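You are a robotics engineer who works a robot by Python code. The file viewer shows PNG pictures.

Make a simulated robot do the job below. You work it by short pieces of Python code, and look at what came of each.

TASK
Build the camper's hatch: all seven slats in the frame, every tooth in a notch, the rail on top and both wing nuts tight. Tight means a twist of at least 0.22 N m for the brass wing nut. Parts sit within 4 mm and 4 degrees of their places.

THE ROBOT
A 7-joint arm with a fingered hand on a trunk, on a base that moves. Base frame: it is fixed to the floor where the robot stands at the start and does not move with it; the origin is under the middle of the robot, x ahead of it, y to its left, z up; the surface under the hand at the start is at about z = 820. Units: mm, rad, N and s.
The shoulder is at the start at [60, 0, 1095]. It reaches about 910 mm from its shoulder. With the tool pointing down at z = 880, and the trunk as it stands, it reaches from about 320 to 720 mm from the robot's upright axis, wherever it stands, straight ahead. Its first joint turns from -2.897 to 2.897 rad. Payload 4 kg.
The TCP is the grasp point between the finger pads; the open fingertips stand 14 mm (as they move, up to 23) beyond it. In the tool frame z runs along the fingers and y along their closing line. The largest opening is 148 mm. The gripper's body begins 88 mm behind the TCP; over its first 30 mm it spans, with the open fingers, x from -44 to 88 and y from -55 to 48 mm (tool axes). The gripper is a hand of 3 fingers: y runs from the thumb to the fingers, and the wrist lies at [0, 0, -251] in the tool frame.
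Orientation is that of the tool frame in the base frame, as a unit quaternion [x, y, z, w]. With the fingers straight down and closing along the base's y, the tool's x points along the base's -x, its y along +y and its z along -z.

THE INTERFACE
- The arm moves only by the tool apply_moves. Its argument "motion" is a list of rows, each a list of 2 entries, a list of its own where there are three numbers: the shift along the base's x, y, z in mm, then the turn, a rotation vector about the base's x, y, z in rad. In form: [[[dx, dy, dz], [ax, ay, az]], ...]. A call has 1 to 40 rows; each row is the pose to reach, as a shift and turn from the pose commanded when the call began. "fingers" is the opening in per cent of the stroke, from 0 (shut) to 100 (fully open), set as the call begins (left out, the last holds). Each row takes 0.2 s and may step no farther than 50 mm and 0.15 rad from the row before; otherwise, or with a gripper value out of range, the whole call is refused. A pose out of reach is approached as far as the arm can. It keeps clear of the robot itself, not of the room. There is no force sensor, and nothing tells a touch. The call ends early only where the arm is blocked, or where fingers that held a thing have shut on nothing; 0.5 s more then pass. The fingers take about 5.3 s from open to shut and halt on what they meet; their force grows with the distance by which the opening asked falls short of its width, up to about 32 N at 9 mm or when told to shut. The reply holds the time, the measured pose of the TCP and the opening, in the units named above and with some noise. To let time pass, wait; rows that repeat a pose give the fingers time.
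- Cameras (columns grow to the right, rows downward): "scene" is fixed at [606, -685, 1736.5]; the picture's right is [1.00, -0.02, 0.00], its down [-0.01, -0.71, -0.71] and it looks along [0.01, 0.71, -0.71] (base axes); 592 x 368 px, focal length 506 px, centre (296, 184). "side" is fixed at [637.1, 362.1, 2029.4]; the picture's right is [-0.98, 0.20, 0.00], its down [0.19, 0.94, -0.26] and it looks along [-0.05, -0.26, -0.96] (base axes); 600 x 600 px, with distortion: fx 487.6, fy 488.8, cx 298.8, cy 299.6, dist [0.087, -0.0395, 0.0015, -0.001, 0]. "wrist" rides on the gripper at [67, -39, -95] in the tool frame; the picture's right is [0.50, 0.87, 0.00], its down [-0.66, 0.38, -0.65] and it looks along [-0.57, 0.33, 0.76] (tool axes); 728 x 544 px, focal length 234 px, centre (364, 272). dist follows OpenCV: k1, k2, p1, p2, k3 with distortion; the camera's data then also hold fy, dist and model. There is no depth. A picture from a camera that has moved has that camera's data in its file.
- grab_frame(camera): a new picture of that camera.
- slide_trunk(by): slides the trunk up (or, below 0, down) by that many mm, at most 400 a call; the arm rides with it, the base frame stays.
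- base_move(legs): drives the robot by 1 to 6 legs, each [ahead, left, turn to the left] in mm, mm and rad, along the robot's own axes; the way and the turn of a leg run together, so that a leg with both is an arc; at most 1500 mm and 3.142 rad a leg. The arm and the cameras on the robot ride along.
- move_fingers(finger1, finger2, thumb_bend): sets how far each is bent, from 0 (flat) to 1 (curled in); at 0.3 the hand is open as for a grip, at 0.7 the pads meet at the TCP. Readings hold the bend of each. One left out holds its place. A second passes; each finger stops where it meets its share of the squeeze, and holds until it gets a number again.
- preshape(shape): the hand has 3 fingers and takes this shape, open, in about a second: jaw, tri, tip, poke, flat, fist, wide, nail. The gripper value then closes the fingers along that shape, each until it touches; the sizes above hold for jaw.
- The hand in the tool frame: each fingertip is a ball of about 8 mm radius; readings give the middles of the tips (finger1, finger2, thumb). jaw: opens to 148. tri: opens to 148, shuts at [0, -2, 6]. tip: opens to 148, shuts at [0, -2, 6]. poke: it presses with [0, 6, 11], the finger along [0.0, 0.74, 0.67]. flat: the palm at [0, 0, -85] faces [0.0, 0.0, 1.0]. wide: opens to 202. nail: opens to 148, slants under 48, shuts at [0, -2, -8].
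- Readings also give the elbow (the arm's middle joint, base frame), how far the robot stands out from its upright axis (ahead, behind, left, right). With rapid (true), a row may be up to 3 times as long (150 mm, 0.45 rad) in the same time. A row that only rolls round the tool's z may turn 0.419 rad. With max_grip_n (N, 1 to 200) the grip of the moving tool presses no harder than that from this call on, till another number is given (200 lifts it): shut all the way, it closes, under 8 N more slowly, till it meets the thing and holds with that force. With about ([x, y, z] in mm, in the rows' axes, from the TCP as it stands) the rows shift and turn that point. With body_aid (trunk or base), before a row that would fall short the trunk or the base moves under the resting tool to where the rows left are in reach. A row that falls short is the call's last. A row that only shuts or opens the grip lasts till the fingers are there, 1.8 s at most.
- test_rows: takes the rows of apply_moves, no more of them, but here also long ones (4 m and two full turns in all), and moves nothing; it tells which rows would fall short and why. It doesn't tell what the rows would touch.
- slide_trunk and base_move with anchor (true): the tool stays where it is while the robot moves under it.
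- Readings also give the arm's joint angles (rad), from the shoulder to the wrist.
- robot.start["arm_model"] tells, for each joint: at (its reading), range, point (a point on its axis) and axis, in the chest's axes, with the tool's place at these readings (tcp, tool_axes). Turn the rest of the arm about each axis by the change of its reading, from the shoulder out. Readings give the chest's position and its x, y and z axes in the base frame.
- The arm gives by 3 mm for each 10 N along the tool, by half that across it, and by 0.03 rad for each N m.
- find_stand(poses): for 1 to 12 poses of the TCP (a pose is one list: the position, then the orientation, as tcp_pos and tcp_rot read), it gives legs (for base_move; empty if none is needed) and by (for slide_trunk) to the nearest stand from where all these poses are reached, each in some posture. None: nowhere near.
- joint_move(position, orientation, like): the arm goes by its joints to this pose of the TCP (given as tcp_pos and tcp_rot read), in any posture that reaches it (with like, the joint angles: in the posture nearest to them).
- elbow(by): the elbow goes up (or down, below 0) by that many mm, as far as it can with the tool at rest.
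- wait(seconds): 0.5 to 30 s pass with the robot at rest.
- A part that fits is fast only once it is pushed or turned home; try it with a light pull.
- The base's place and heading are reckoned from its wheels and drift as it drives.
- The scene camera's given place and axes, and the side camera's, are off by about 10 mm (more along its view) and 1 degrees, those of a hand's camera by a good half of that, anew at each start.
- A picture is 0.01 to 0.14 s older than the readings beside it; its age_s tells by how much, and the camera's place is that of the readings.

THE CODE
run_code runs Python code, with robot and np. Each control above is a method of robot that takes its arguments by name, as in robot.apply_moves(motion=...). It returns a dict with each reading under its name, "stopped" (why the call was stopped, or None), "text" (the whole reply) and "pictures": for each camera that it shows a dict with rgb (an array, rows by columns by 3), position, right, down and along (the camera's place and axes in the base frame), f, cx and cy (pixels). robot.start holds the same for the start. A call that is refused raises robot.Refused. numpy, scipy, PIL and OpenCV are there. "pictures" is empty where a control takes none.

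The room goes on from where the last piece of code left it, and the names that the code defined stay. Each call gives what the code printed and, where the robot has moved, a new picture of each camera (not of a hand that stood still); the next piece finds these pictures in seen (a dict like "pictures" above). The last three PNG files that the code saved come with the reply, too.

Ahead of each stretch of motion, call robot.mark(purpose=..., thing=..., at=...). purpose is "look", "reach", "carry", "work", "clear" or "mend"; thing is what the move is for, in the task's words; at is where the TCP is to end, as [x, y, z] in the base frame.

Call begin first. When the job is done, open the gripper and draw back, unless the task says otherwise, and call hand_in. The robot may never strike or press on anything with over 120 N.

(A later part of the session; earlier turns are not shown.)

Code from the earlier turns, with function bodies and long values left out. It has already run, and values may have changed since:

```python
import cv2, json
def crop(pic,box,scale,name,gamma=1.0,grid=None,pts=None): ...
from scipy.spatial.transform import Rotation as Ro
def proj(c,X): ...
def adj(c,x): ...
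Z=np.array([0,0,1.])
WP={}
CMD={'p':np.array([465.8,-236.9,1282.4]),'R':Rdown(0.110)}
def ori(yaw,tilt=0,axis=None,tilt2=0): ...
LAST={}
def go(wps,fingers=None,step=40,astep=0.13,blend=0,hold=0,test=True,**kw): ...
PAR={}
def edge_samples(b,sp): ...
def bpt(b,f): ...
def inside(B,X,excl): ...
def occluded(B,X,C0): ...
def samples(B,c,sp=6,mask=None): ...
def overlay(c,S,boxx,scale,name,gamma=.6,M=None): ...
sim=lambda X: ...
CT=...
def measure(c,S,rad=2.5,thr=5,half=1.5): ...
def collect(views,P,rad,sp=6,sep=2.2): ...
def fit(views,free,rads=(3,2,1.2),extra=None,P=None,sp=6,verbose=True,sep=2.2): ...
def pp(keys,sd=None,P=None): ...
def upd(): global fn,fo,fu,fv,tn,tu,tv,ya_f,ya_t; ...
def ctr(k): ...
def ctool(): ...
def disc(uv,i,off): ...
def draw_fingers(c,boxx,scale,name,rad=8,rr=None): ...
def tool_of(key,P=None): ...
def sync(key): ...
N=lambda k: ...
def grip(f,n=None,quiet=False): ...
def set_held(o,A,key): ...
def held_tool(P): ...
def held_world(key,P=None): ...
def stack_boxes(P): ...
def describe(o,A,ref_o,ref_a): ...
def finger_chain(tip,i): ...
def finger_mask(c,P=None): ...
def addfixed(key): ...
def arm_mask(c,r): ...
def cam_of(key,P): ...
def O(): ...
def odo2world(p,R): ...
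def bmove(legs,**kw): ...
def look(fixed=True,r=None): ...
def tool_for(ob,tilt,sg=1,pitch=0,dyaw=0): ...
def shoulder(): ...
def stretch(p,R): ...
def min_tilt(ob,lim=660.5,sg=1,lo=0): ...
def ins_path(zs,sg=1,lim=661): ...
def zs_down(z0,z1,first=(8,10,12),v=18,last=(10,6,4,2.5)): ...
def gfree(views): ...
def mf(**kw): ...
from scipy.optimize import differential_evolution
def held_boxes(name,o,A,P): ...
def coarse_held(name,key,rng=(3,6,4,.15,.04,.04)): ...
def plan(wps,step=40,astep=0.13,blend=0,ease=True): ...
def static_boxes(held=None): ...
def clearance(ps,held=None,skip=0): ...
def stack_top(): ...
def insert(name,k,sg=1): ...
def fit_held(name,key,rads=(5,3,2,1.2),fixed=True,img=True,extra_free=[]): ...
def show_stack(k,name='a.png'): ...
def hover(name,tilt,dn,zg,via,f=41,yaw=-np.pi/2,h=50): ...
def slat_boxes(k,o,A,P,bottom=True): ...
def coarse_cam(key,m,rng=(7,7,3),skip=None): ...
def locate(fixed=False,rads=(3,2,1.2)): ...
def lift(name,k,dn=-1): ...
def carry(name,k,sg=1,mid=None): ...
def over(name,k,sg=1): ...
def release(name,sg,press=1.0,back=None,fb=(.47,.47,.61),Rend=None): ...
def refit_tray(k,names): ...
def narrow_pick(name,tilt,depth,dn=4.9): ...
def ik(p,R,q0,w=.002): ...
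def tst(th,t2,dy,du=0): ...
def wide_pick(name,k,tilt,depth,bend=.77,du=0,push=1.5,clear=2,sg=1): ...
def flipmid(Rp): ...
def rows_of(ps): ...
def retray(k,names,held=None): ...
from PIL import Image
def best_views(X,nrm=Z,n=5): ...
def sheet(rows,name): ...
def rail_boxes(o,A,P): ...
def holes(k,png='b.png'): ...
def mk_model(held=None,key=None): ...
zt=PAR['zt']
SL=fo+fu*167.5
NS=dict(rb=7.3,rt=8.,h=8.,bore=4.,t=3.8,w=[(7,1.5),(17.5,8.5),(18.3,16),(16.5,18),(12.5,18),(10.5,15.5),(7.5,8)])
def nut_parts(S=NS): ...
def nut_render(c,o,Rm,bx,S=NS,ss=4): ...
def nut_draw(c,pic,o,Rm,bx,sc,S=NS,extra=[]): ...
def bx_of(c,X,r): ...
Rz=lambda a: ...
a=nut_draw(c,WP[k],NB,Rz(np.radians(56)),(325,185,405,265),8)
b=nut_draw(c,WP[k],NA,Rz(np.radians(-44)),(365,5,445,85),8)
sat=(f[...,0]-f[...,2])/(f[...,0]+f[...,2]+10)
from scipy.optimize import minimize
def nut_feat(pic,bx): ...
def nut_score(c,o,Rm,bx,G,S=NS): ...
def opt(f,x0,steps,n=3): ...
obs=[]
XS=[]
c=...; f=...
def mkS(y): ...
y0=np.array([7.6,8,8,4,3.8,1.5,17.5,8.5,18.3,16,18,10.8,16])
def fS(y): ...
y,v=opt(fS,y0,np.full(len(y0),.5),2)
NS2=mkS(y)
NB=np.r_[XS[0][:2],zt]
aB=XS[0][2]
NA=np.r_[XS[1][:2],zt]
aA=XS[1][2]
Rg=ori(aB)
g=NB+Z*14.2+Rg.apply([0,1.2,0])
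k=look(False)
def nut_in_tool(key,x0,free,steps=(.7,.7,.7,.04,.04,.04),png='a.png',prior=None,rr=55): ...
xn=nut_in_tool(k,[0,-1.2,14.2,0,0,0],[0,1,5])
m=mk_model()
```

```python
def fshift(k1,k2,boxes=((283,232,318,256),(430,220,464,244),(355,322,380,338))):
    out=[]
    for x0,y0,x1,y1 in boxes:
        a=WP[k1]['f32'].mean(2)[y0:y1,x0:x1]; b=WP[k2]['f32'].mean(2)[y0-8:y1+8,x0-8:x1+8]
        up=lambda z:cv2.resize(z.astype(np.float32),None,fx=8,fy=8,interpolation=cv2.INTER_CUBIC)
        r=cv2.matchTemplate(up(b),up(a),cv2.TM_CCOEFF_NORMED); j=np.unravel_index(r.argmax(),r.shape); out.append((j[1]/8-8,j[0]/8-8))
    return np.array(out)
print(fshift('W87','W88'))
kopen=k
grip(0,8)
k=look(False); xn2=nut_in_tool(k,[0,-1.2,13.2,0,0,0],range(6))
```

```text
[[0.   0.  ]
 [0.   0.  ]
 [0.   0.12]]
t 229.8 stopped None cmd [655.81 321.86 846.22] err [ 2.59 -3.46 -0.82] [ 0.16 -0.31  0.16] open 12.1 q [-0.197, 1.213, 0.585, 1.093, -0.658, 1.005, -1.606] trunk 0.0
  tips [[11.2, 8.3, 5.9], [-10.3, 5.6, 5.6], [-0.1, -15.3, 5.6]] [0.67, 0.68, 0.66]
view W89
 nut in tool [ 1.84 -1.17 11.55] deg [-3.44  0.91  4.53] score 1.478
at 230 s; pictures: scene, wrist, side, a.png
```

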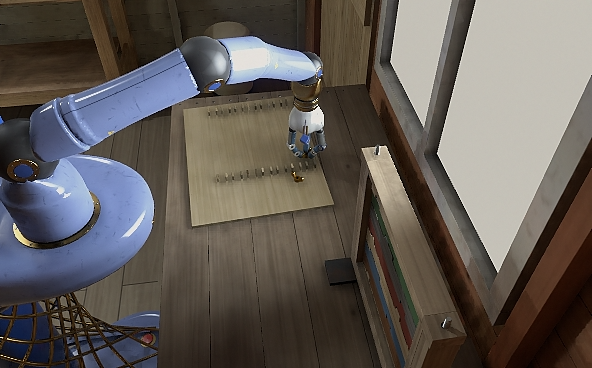

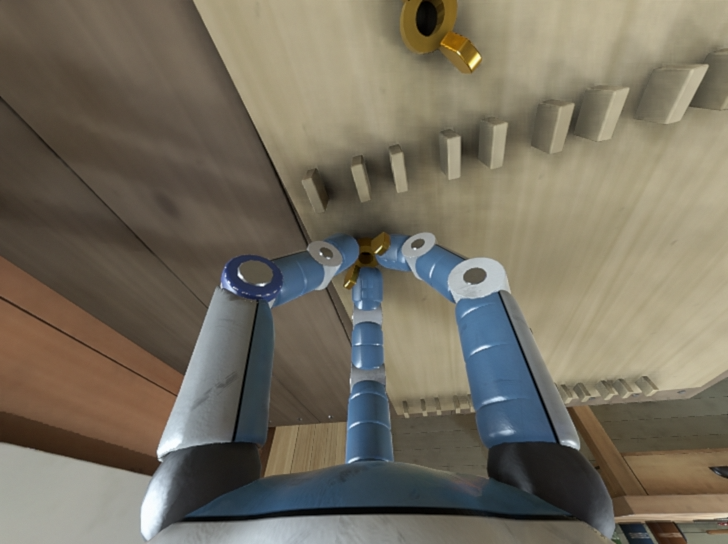

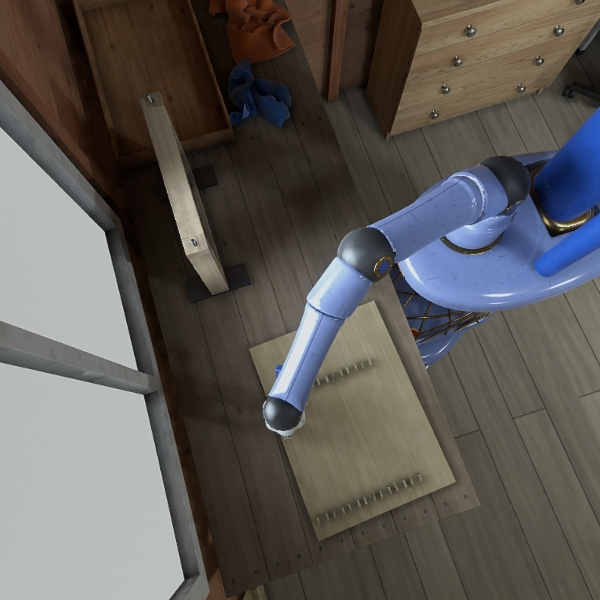

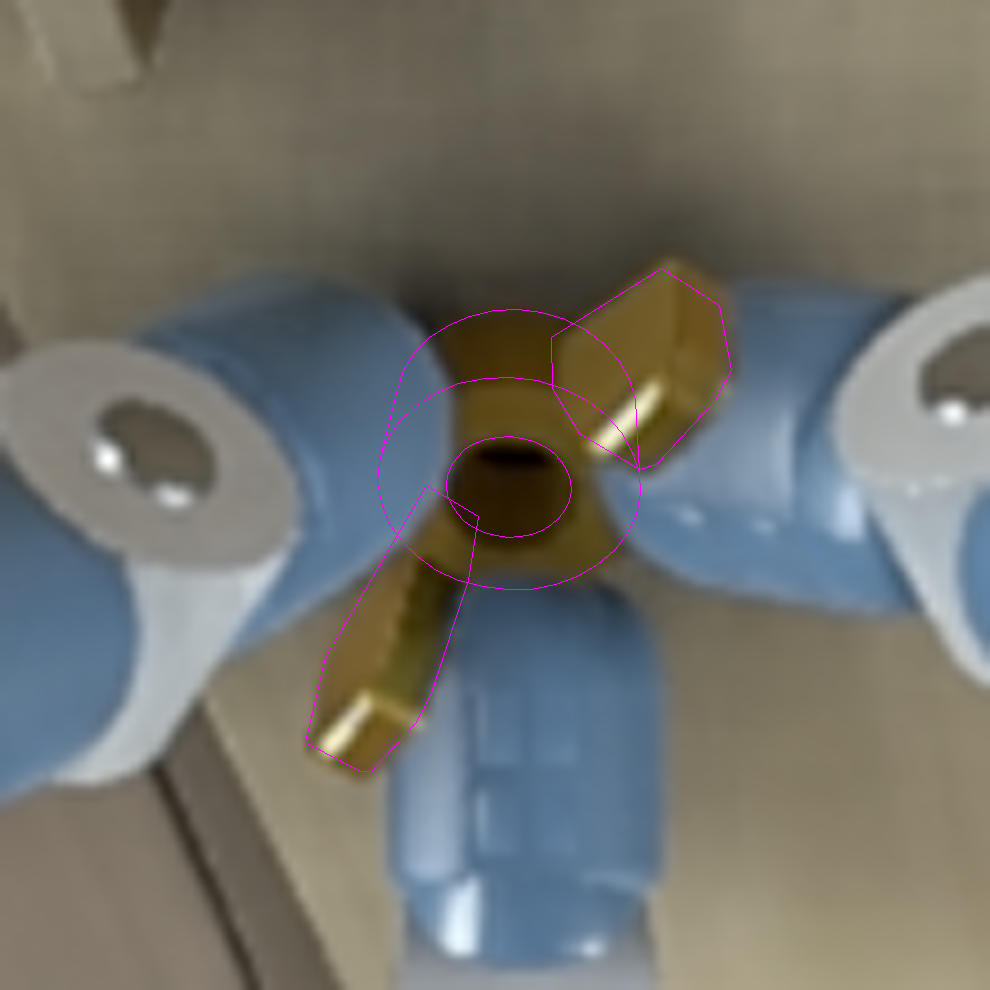

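```python
def nut_feat(pic,bx):
    x0,y0,x1,y1=bx; f=pic['f32']; sat=(f[...,0]-f[...,2])/(f[...,0]+f[...,2]+10); lum=np.log(f.mean(2)+12)
    F=np.dstack([np.clip(sat,-.05,.42)*4,np.clip(lum,0,5.1)]).astype(np.float32)
    w=1-cv2.erode((sat<-.06).astype(np.uint8),np.ones((2,2),np.uint8)).astype(np.float32)
    return cv2.Sobel(F,cv2.CV_32F,1,0)[y0:y1,x0:x1],cv2.Sobel(F,cv2.CV_32F,0,1)[y0:y1,x0:x1],w[y0:y1,x0:x1]
robot.mark(purpose="carry",thing="wing nut",at=[float(x) for x in SL+Z*1172])
kgrip=k; p=CMD['p']
go([(p+Z*8,None,6),(p+Z*20,None,10),(p+Z*45,None,18)])
k=look(False); xn3=nut_in_tool(k,xn2,range(6)); print(fshift(kgrip,k,((308,242,338,264),(405,234,434,256),(355,310,380,326),(372,234,390,255),(345,270,360,289))))
```

```text
t 231.2 stopped None cmd [655.81 321.86 891.22] err [ 2.39 -2.96 -1.42] [ 0.16 -0.31  0.16] open 10.5 q [-0.171, 1.143, 0.637, 1.11, -0.663, 1.075, -1.599] trunk 0.0
  tips [[7.7, 4.1, 3.8], [-7.8, 4.5, 4.3], [-0.6, -12.4, 4.8]] [0.7, 0.7, 0.67]
view W90
 nut in tool [ 0.58 -3.69 12.76] deg [-4.86  7.55  4.12] score 0.967
[[ 4.25  2.25]
 [-8.    2.62]
 [-0.38 -1.12]
 [ 6.12  5.38]
 [ 8.   -4.75]]
at 231 s; pictures: scene, wrist, side, a.png
```

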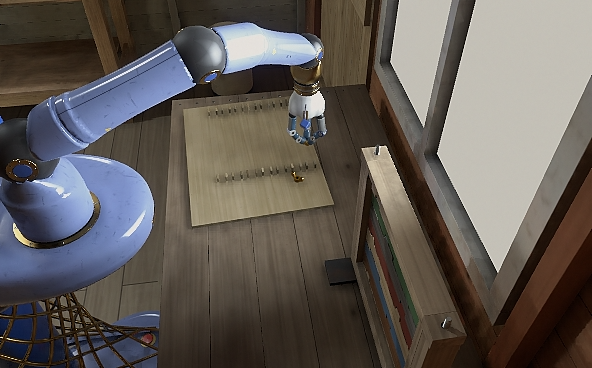

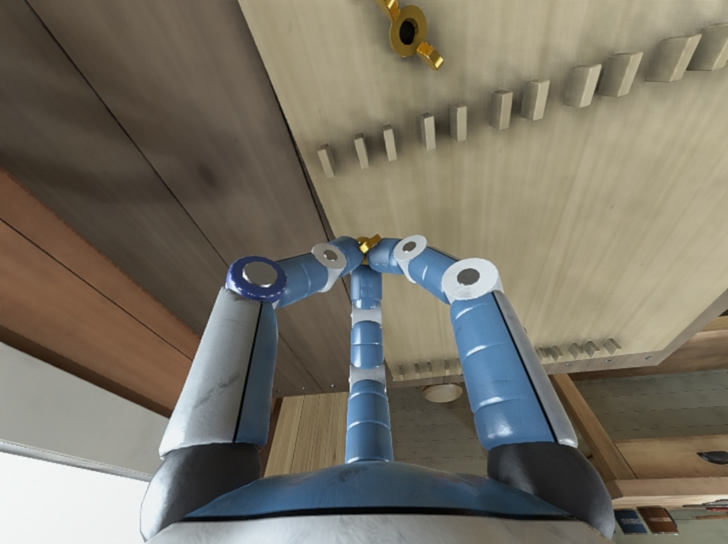

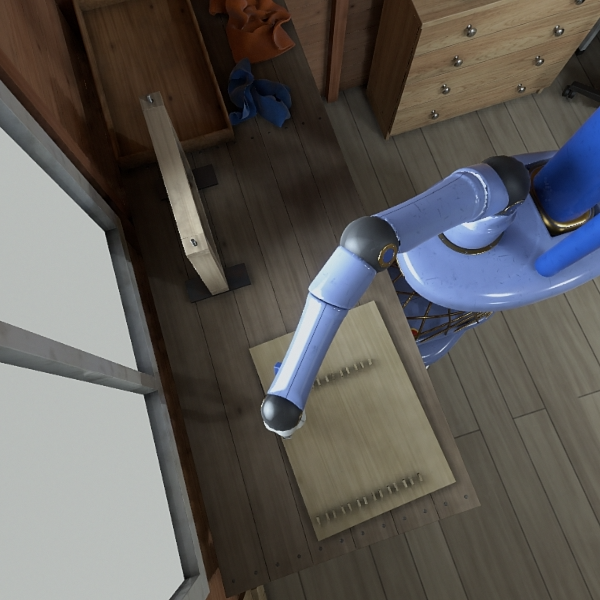

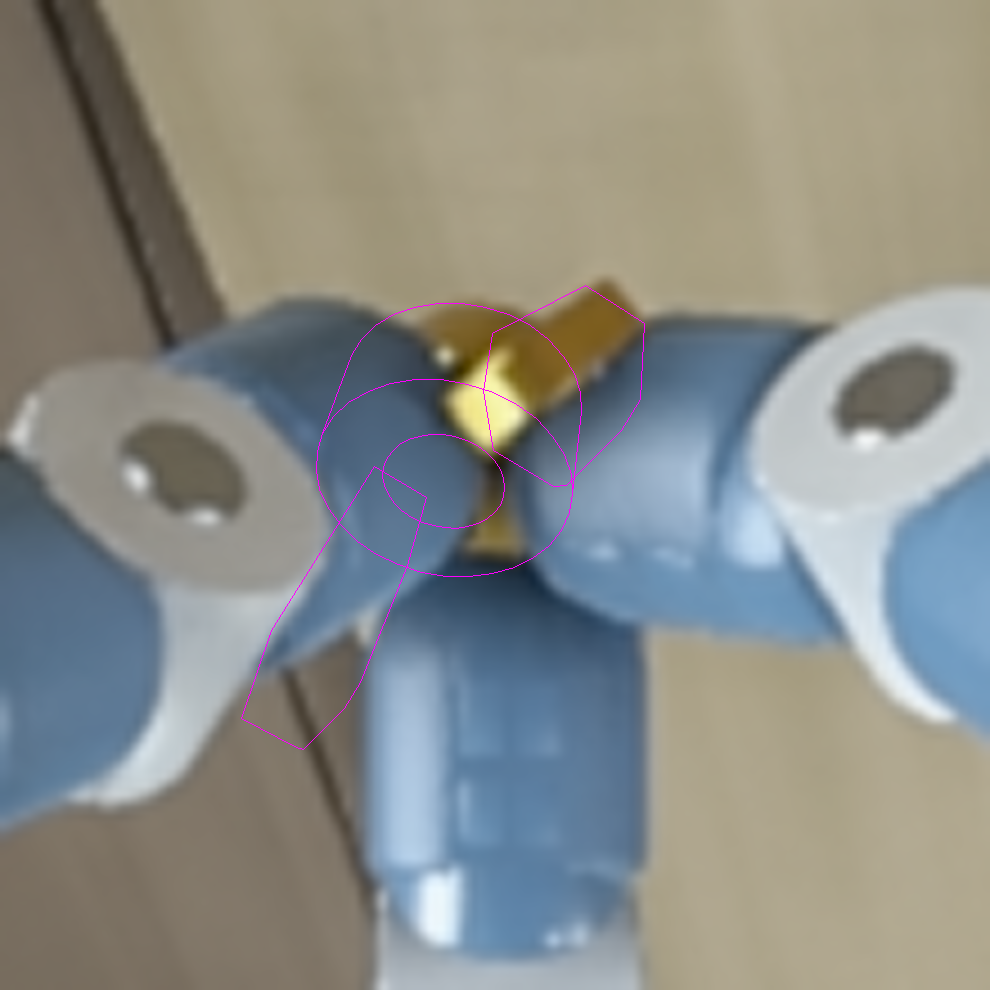

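```python
k=look(); addfixed(k)
cT=dict(adj(CT,np.array([PAR[f'W.{j}'] for j in range(6)]))); cT['rgb']=WP[k]['rgb']
bx=(325,205,410,295); f=WP[k]['f32'][bx[1]:bx[3],bx[0]:bx[2]]; sat=(f[...,0]-f[...,2])/(f[...,0]+f[...,2]+10)
brass=((sat>.3)|((f[...,0]>200)&(sat>.08))).astype(np.float32); bg=((sat>.05)&(sat<.2)&(f[...,0]<200)).astype(np.float32)
F_=np.diag([1.,-1,-1]); Rn=lambda x: Ro.from_rotvec(np.r_[x[3:5],0]).as_matrix()@Rz(x[5])@F_
def cost(x):
    M,_=nut_render(cT,x[:3],Rn(x),bx,NS,3); return (brass*(1-M)).sum()+(bg*M).sum()
ims=[]
for sd_ in range(3):
    r=differential_evolution(cost,[(-10,14),(-12,10),(12,32),(-.9,.9),(-1.3,1.3),(-.6,.6)],seed=sd_,popsize=15,maxiter=80,tol=1e-3,polish=False); print(r.x[:3],np.degrees(r.x[3:]),r.fun)
    ims.append(nut_draw(cT,WP[k],r.x[:3],Rn(r.x),bx,5))
sheet([ims],'b.png')
crop(WP[k],(340,220,400,280),16,'a.png',gamma=.6,grid=10)
crop(WP[k]['S'],(280,115,340,165),16,'c.png',gamma=.7,grid=10)
```

```text
view W91
[-1.55  2.9  31.72] [31.8  44.51 -3.72] 42.111114501953125
[-1.44  2.82 31.64] [32.49 43.86 -2.95] 42.5555534362793
[-1.84  3.15 31.93] [36.86 50.75 27.09] 45.333335876464844
at 231 s; pictures: b.png, a.png, c.png
```

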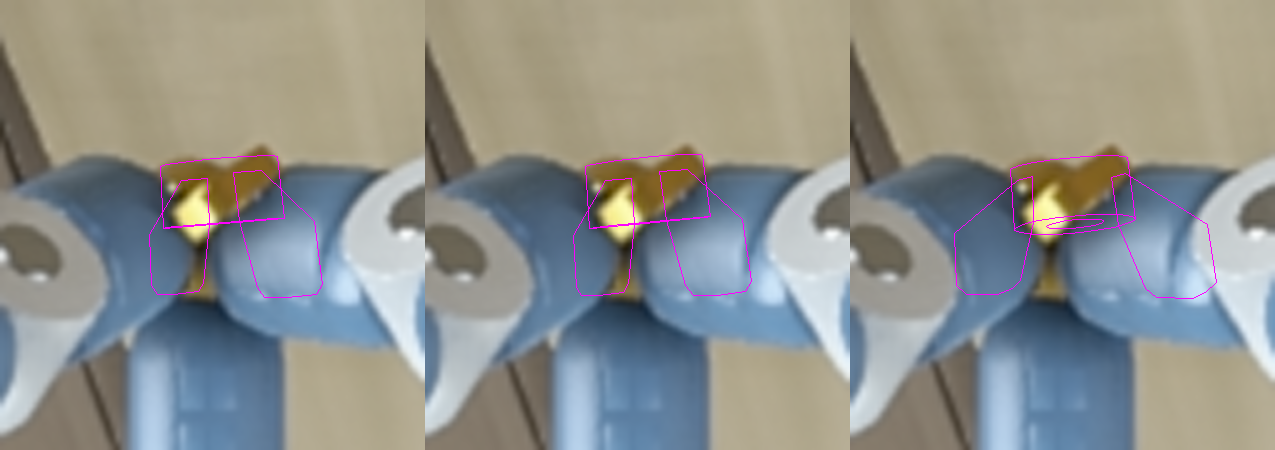

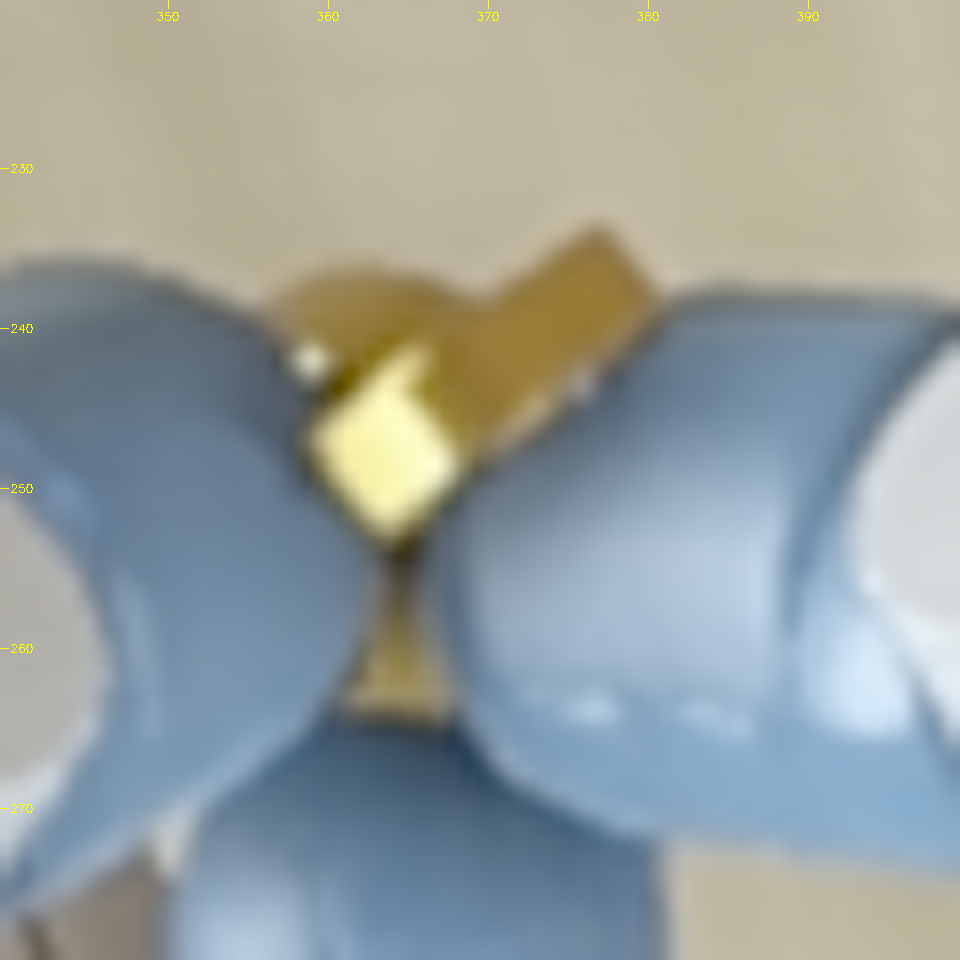

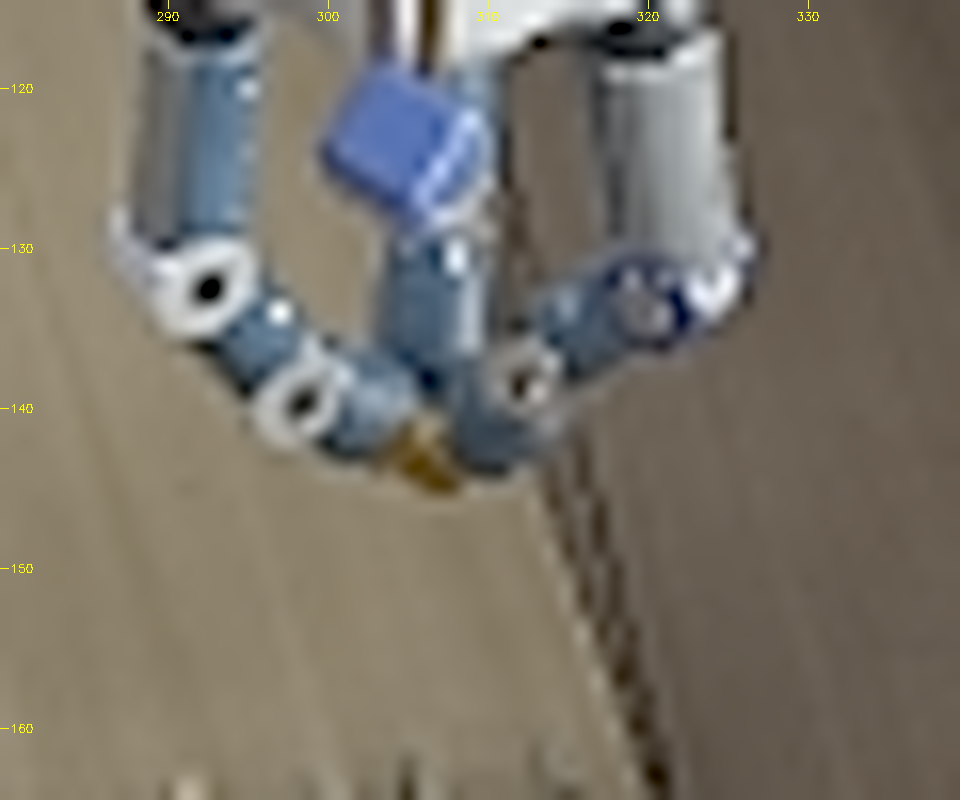

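```python
Pn=np.array([[14.6,0,17.5],[18,2.05,8.7],[18,-2.05,8.7]]); uvn=np.array([[363.3,247.5],[377,233.3],[381,238.3]])
tips=np.array(LAST['r']['fingertips'])
from scipy.spatial import ConvexHull
def nut_pts():
    out=[]
    for P in nut_parts()[0]:
        h=ConvexHull(P); w=np.random.RandomState(0).dirichlet([.6]*3,60)
        out.append(np.vstack([w@P[s] for s in h.simplices]))
    return np.vstack(out)
NP=nut_pts()
def tipd(x): 
    X=x[:3]+NP@Rn(x).T; return np.array([np.linalg.norm(X-t,axis=1).min() for t in tips])
def cost2(x): return cost(x)+2*((proj(cT,x[:3]+Pn@Rn(x).T)-uvn)**2).sum()
ims=[]
for sd_ in range(3):
    r=differential_evolution(cost2,[(-22,14),(-15,18),(10,36),(-1.2,1.2),(-1.,1.),(-.9,.9)],seed=sd_,popsize=15,maxiter=120,tol=1e-3,polish=False); print(r.x[:3],np.degrees(r.x[3:]),r.fun,'up',Rn(r.x)[:,2],'tips',tipd(r.x),'lowest',(r.x[:3]+NP@Rn(r.x).T)[:,2].max())
    ims.append(nut_draw(cT,WP[k],r.x[:3],Rn(r.x),(315,210,400,295),5)); xh=r.x
p,R=tool_of(k); cS=cam_of('S'+k,PAR)
sheet([ims,[nut_draw(cS,WP[k]['S'],p+R@xh[:3],R@Rn(xh),(285,125,330,160),14)]],'b.png')
```

```text
[ 6.92 10.16 10.01] [-49.18  35.59 -15.55] 70.28798291463987 up [-0.51 -0.71 -0.49] tips [ 1.13  1.25 10.92] lowest 16.720410645017836
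[ 2.55 -0.88 10.22] [-31.59   9.14   8.53] 64.35900841121482 up [-0.15 -0.52 -0.84] tips [1.65 4.73 3.04] lowest 14.393195945908978
[ 3.96  6.36 16.04] [-42.25  26.43  -0.08] 70.26528871589103 up [-0.41 -0.65 -0.65] tips [2.37 5.84 9.6 ] lowest 21.915100371201376
at 231 s; pictures: b.png
```

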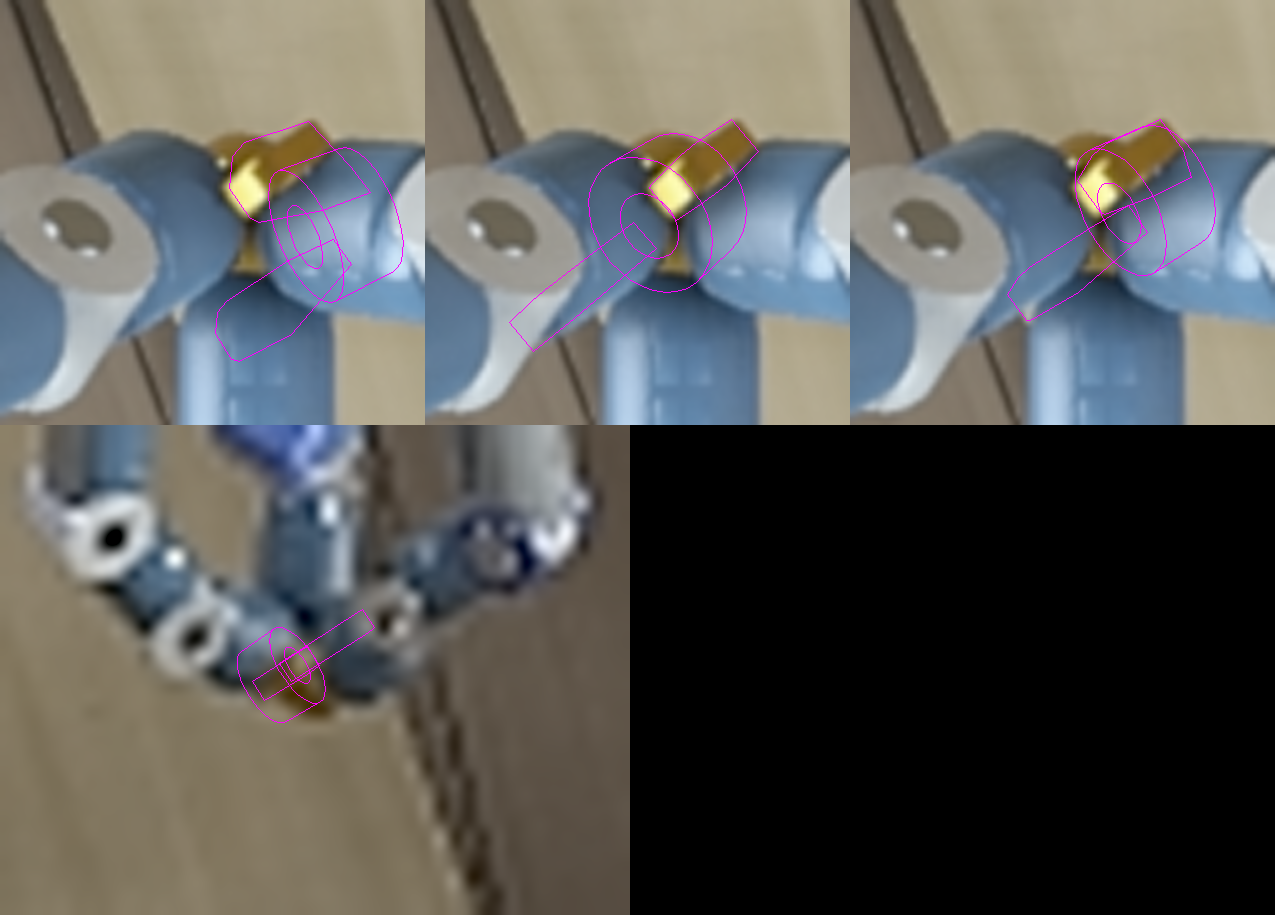

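```python
HULLS=[]
def hulls():
    an=np.linspace(0,2*np.pi,16,endpoint=False)
    Hh=np.vstack([np.c_[np.cos(an),np.sin(an),0*an,-7.85+0*an],[0,0,1,-8],[0,0,-1,0]])
    return [Hh]+[np.unique(np.round(ConvexHull(P).equations,4),axis=0) for P in nut_parts()[0][1:]]
HULLS=hulls()
def cast(o,D,x_o,Rm):
    ol=(o-x_o)@Rm; Dl=D@Rm; best=np.full(len(D),np.inf)
    for E in HULLS:
        den=Dl@E[:,:3].T; t=-(E[:,:3]@ol+E[:,3])/np.where(np.abs(den)<1e-9,1e-9,den)
        t0=np.where(den<0,t,-np.inf).max(1); t1=np.where(den>=0,t,np.inf).min(1); best=np.minimum(best,np.where(t0<t1,t0,np.inf))
    return best
def fdepth(o,D,tips,r=8.3):
    best=np.full(len(D),np.inf)
    for i,t in enumerate(tips):
        ch=finger_chain(t,i)
        for s in np.linspace(0,1,9):
            for a,b in ((ch[3],ch[2]),(ch[2],ch[1])):
                c_=a+(b-a)*s-o; m_=D@c_; d2=c_@c_-m_**2; best=np.minimum(best,np.where(d2<r*r,m_-np.sqrt(np.maximum(r*r-d2,0)),np.inf))
    return best
def rays(c,uv):
    d=np.asarray(c['along'])+np.outer((uv[:,0]-c['cx'])/c['f'],c['right'])+np.outer((uv[:,1]-c['cy'])/c['f'],c['down']); return d/np.linalg.norm(d,axis=1)[:,None]
U,V=np.meshgrid(np.arange(bx[0],bx[2]),np.arange(bx[1],bx[3])); sel=((U+V)%2==0)
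D1=rays(cT,np.c_[U[sel],V[sel]].astype(float)); fd1=fdepth(cT['position'],D1,tips,9); br=brass[sel]>0; fing=(sat[sel]<.03); fd1=np.where(fing,np.where(np.isfinite(fd1),fd1+.7,120),np.inf); w1=((br|fing|(bg[sel]>0))&~((V[sel]>253)&~fing&(np.abs(U[sel]-364)<6)&(V[sel]<268))).astype(float)
U2,V2=np.meshgrid(np.arange(296,318,.5),np.arange(132,154,.5)); uv2=np.c_[U2.ravel(),V2.ravel()]
f2=cv2.remap(WP[k]['S']['f32'],U2.astype(np.float32),V2.astype(np.float32),cv2.INTER_LINEAR); br2=((f2[...,0]-f2[...,2])/(f2[...,0]+f2[...,2]+10)>.3).ravel()
o2=(cS['position']-p)@R; D2=rays(cS,uv2)@R; fd2=fdepth(o2,D2,tips)
NPs=NP[::6]
def cost3(x):
    Rm=Ro.from_rotvec(x[3:]).as_matrix()@F_; o=x[:3]-Rm[:,2]*9
    X=o+NPs@Rm.T; td=np.array([np.linalg.norm(X-t,axis=1).min() for t in tips]); pen=(np.maximum(6-td,0)**2).sum()*10+np.maximum(td[2]-8,0)**2*5+np.maximum(td[:2].min()-8,0)**2*5
    if pen>150: return 400+pen
    return (w1*((cast(cT['position'],D1,o,Rm)<fd1)!=br)).sum()+.7*((cast(o2,D2,o,Rm)<fd2)!=br2).sum()+pen
import time; t_=time.time(); res=[]
for sd_ in range(5):
    r=differential_evolution(cost3,[(-16,16),(-16,16),(0,28),(-2.2,2.2),(-2.2,2.2),(-1.6,1.6)],seed=sd_,popsize=14,maxiter=110,tol=1e-3,polish=False); Rm=Ro.from_rotvec(r.x[3:]).as_matrix()@F_; o=r.x[:3]-Rm[:,2]*9
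    X=o+NP@Rm.T; print(round(r.fun,1),o,'x',Rm[:,0],'up',Rm[:,2],'low',X[:,2].max().round(1),np.array([np.linalg.norm(X-t,axis=1).min() for t in tips]),round(time.time()-t_)); res.append((r.fun,o,Rm))
    if time.time()-t_>70: break
res.sort(key=lambda a:a[0])
sheet([[nut_draw(cT,WP[k],o,Rm,(315,210,400,295),5) for _,o,Rm in res[:3]],[nut_draw(cS,WP[k]['S'],p+R@o,R@Rm,(290,128,323,160),13) for _,o,Rm in res[:3]]],'b.png')
```

```text
41.3 [ 3.03  1.72 20.65] x [-0.16 -0.98 -0.14] up [-0.63  0.22 -0.74] low 25.8 [6.84 9.82 5.98] 16
48.2 [-10.14  -0.5   18.33] x [-0.52  0.66  0.55] up [ 0.78  0.62 -0.01] low 30.1 [5.89 6.31 8.47] 34
45.3 [-12.93  -7.82  15.33] x [ 0.87 -0.39 -0.3 ] up [0.43 0.9  0.07] low 23.9 [6.3  6.04 7.19] 53
36.9 [-4.    1.76 20.33] x [ 0.98  0.12 -0.17] up [-0.09 -0.51 -0.86] low 24.3 [5.71 5.51 8.13] 70
58.7 [ 4.98  0.64 18.22] x [-0.26 -0.94 -0.21] up [-0.85  0.33 -0.4 ] low 25.3 [6.51 9.35 6.67] 86
at 231 s; pictures: b.png
```

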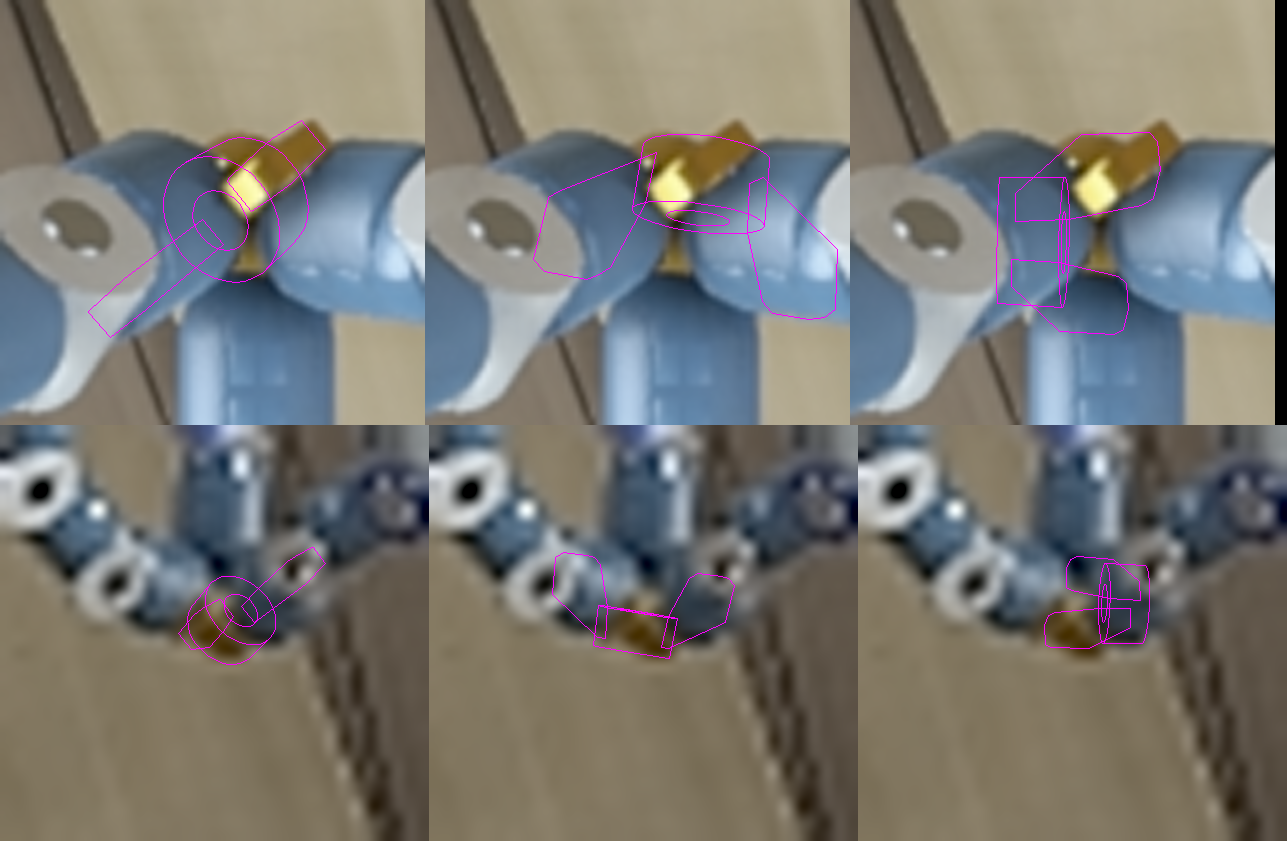

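```python
_,oh,Rh=res[0]
x0=np.r_[oh+Rh[:,2]*9,Ro.from_matrix(Rh@F_).as_rotvec()]
def cost4(x):
    Rm=Ro.from_rotvec(x[3:]).as_matrix()@F_; o=x[:3]-Rm[:,2]*9; return cost3(x)+((proj(cT,o+Pn@Rm.T)-uvn)**2).sum()
r=differential_evolution(cost4,[(a-d,a+d) for a,d in zip(x0,[7,7,7,.45,.45,.45])],seed=0,popsize=12,maxiter=70,tol=1e-3,polish=False)
Rh=Ro.from_rotvec(r.x[3:]).as_matrix()@F_; oh=r.x[:3]-Rh[:,2]*9; X=oh+NP@Rh.T
print(r.fun,oh,Rh[:,0],Rh[:,2],np.array([np.linalg.norm(X-t,axis=1).min() for t in tips]),'tips in nut frame',(tips-oh)@Rh)
m=mk_model(); fit({k:m},N(k),rads=(3,2,1.2),sp=4); sync(k)
up=CMD['R'].apply(Rh[:,2]); ax=np.cross(up,Z); ang=np.arcsin(np.linalg.norm(ax)); print(np.degrees(ang),ax/np.linalg.norm(ax))
Rset=Ro.from_rotvec(ax/np.linalg.norm(ax)*min(ang,np.radians(30)))*CMD['R']
spot=np.array([640,335,zt]); pset=spot-Rset.apply(oh); print(pset,[ (pset+Rset.apply(t))[2]-zt for t in tips])
```

```text
54.19263136660794 [-2.92  2.88 20.22] [ 0.97  0.06 -0.23] [-0.16 -0.54 -0.83] [5.63 5.66 8.  ] tips in nut frame [[ 14.1   -7.61  11.27]
 [ -1.06 -10.33  13.11]
 [  4.81   5.39  20.6 ]]
{'W91': (108, 0.12)}
sync [ 1.8   1.43 -0.49] [ 0.17 -0.25  0.23]
33.7745080412546 [-0.33 -0.95  0.  ]
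[630.79 334.26 850.46] [np.float64(12.073539741824561), np.float64(13.676450682644145), np.float64(20.351828619483626)]
at 231 s; pictures: none, as the robot has not moved
```

```python
robot.mark(purpose="mend",thing="wing nut",at=[float(x) for x in pset])
khang=k
go([(pset+Z*9,Rset,8),(pset+Z*1,Rset,3)],astep=.1)
k=look(); nb=((356,232,382,254),(312,244,342,268),(395,236,425,258))
print(fshift(khang,k,nb))
a=cv2.resize(WP[k]['rgb'][200:300,310:420],None,fx=7,fy=7,interpolation=cv2.INTER_CUBIC); b=cv2.resize(WP[k]['S']['rgb'][125:175,275:325],None,fx=14,fy=14,interpolation=cv2.INTER_CUBIC); sheet([[a,b]],'a.png')
```

```text
t 233.8 stopped None cmd [630.79 334.26 851.46] err [ 0.91 -5.06  0.04] [-0.14  0.06 -0.07] open 10.5 q [-0.583, 1.007, 0.206, 1.518, -1.136, 0.717, -0.824] trunk 0.0
  tips [[7.8, 2.5, 3.8], [-9.1, 3.1, 4.2], [-0.6, -12.4, 4.8]] [0.7, 0.7, 0.67]
view W92
[[-1.25 -1.12]
 [-0.88 -0.5 ]
 [-0.62 -0.62]]
at 234 s; pictures: scene, wrist, side, a.png
```

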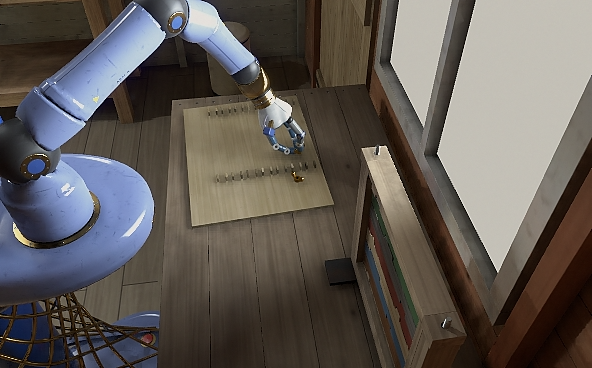

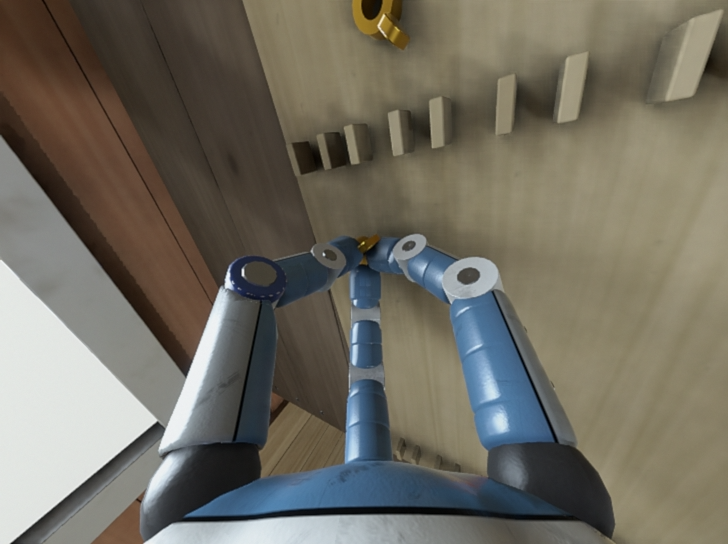

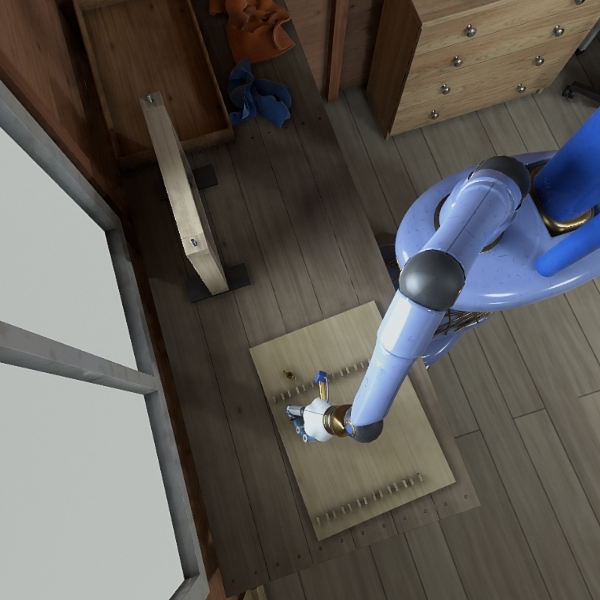

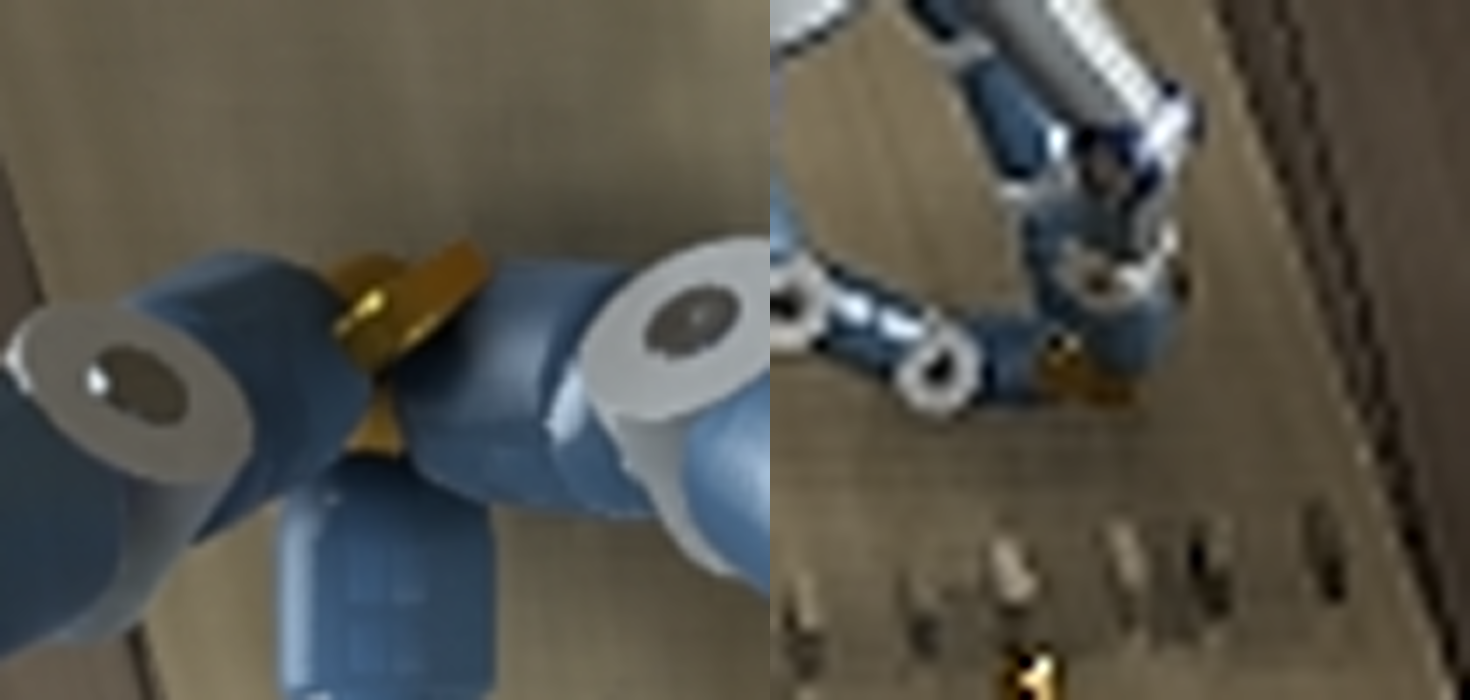

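```python
grip(14)
k=look()
a=cv2.resize(WP[k]['rgb'][200:300,310:420],None,fx=7,fy=7,interpolation=cv2.INTER_CUBIC); b=cv2.resize(WP[k]['S']['rgb'][125:175,275:325],None,fx=14,fy=14,interpolation=cv2.INTER_CUBIC); sheet([[a,b]],'a.png')
```

```text
t 235.3 stopped None cmd [630.79 334.26 851.46] err [ 0.81 -5.06  0.14] [-0.14  0.06 -0.07] open 20.7 q [-0.583, 1.007, 0.206, 1.518, -1.136, 0.717, -0.824] trunk 0.0
  tips [[15.9, 8.6, 6.4], [-14.6, 9.2, 5.6], [-0.6, -18.1, 5.5]] [0.65, 0.65, 0.65]
view W93
at 235 s; pictures: scene, wrist, side, a.png
```

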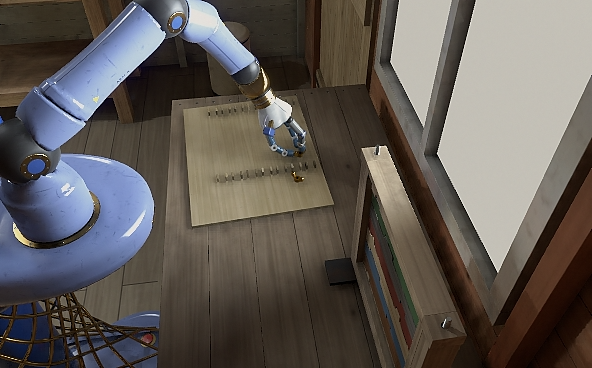

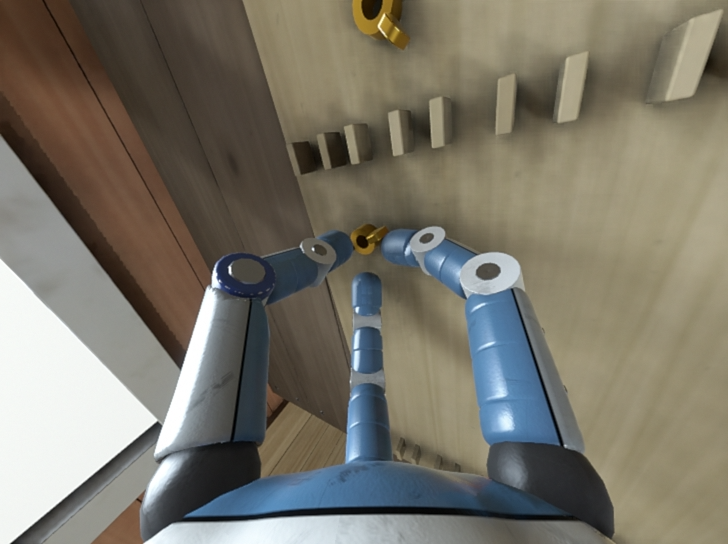

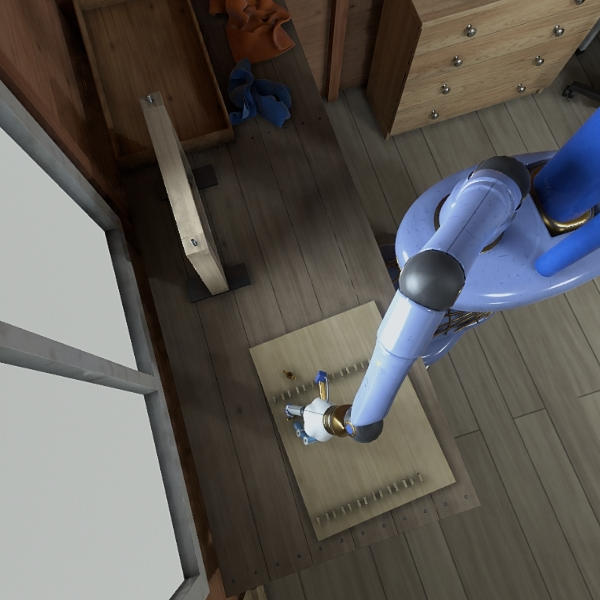

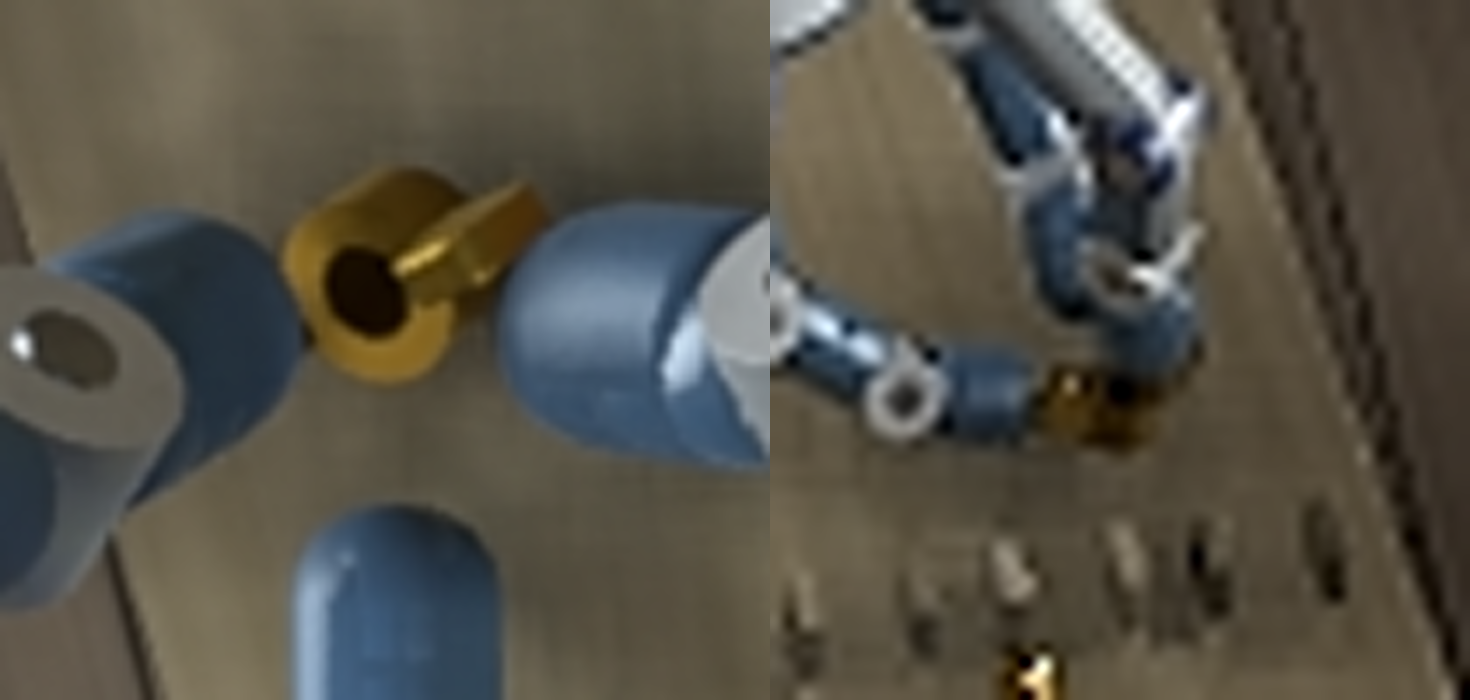

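```python
m=mk_model(); sd,Ms=fit({k:m},N(k),rads=(3,2,1.2),sp=4); c=cam_of(k,PAR); p,R=tool_of(k)
def nut_on(key,o0,a0,z=None,rng=(6,6,.6),rr=50,png='a.png'):
    c=cam_of(key,PAR); z=o0[2] if z is None else z; bx=bx_of(c,o0+Z*9,rr); G=nut_feat(WP[key],bx)
    def f(x):
        s=nut_score(c,np.r_[x[:2],z],Rz(x[2]),bx,G); return -s[0]/s[1]
    x0=np.r_[o0[:2],a0]; r=differential_evolution(f,[(a-d,a+d) for a,d in zip(x0,rng)],seed=0,popsize=15,maxiter=40,tol=1e-4,polish=False)
    o=np.r_[r.x[:2],z]; print(key,'nut',o,np.degrees(r.x[2]).round(1),'score',round(-r.fun,3))
    if png: Image.fromarray(nut_draw(c,WP[key],o,Rz(r.x[2]),bx,9)).save(png)
    return o,r.x[2]
NB,aB=nut_on(k,spot,np.radians(50),rng=(10,10,.6))
print('now in tool',(NB-p)@R)
d=oh-cT['position']; d/=np.linalg.norm(d); upT=Z@R; sol=np.linalg.lstsq(np.c_[d,-upT],(NB-p)@R-cT['position'],rcond=None); print(sol[0],sol[1]); oh2=cT['position']+d*sol[0][0]; print('held at',oh2,(tips-oh2)@Rh)
print(nut_on(k,NA,aA,rng=(3,3,.1),png=None))
```

```text
{'W93': (45, 0.39)}
W93 nut [640.49 326.94 832.02] 34.0 score 1.362
now in tool [ 3.2   0.2  23.48]
[138.03   8.46] [26.17]
held at [ 0.88  0.53 13.88] [[ 9.11 -7.    5.36]
 [-6.05 -9.72  7.2 ]
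 [-0.17  6.   14.69]]
W93 nut [631.25 232.66 832.02] -42.4 score 1.439
(array([631.25, 232.66, 832.02]), np.float64(-0.740287274321385))
at 235 s; pictures: a.png
```

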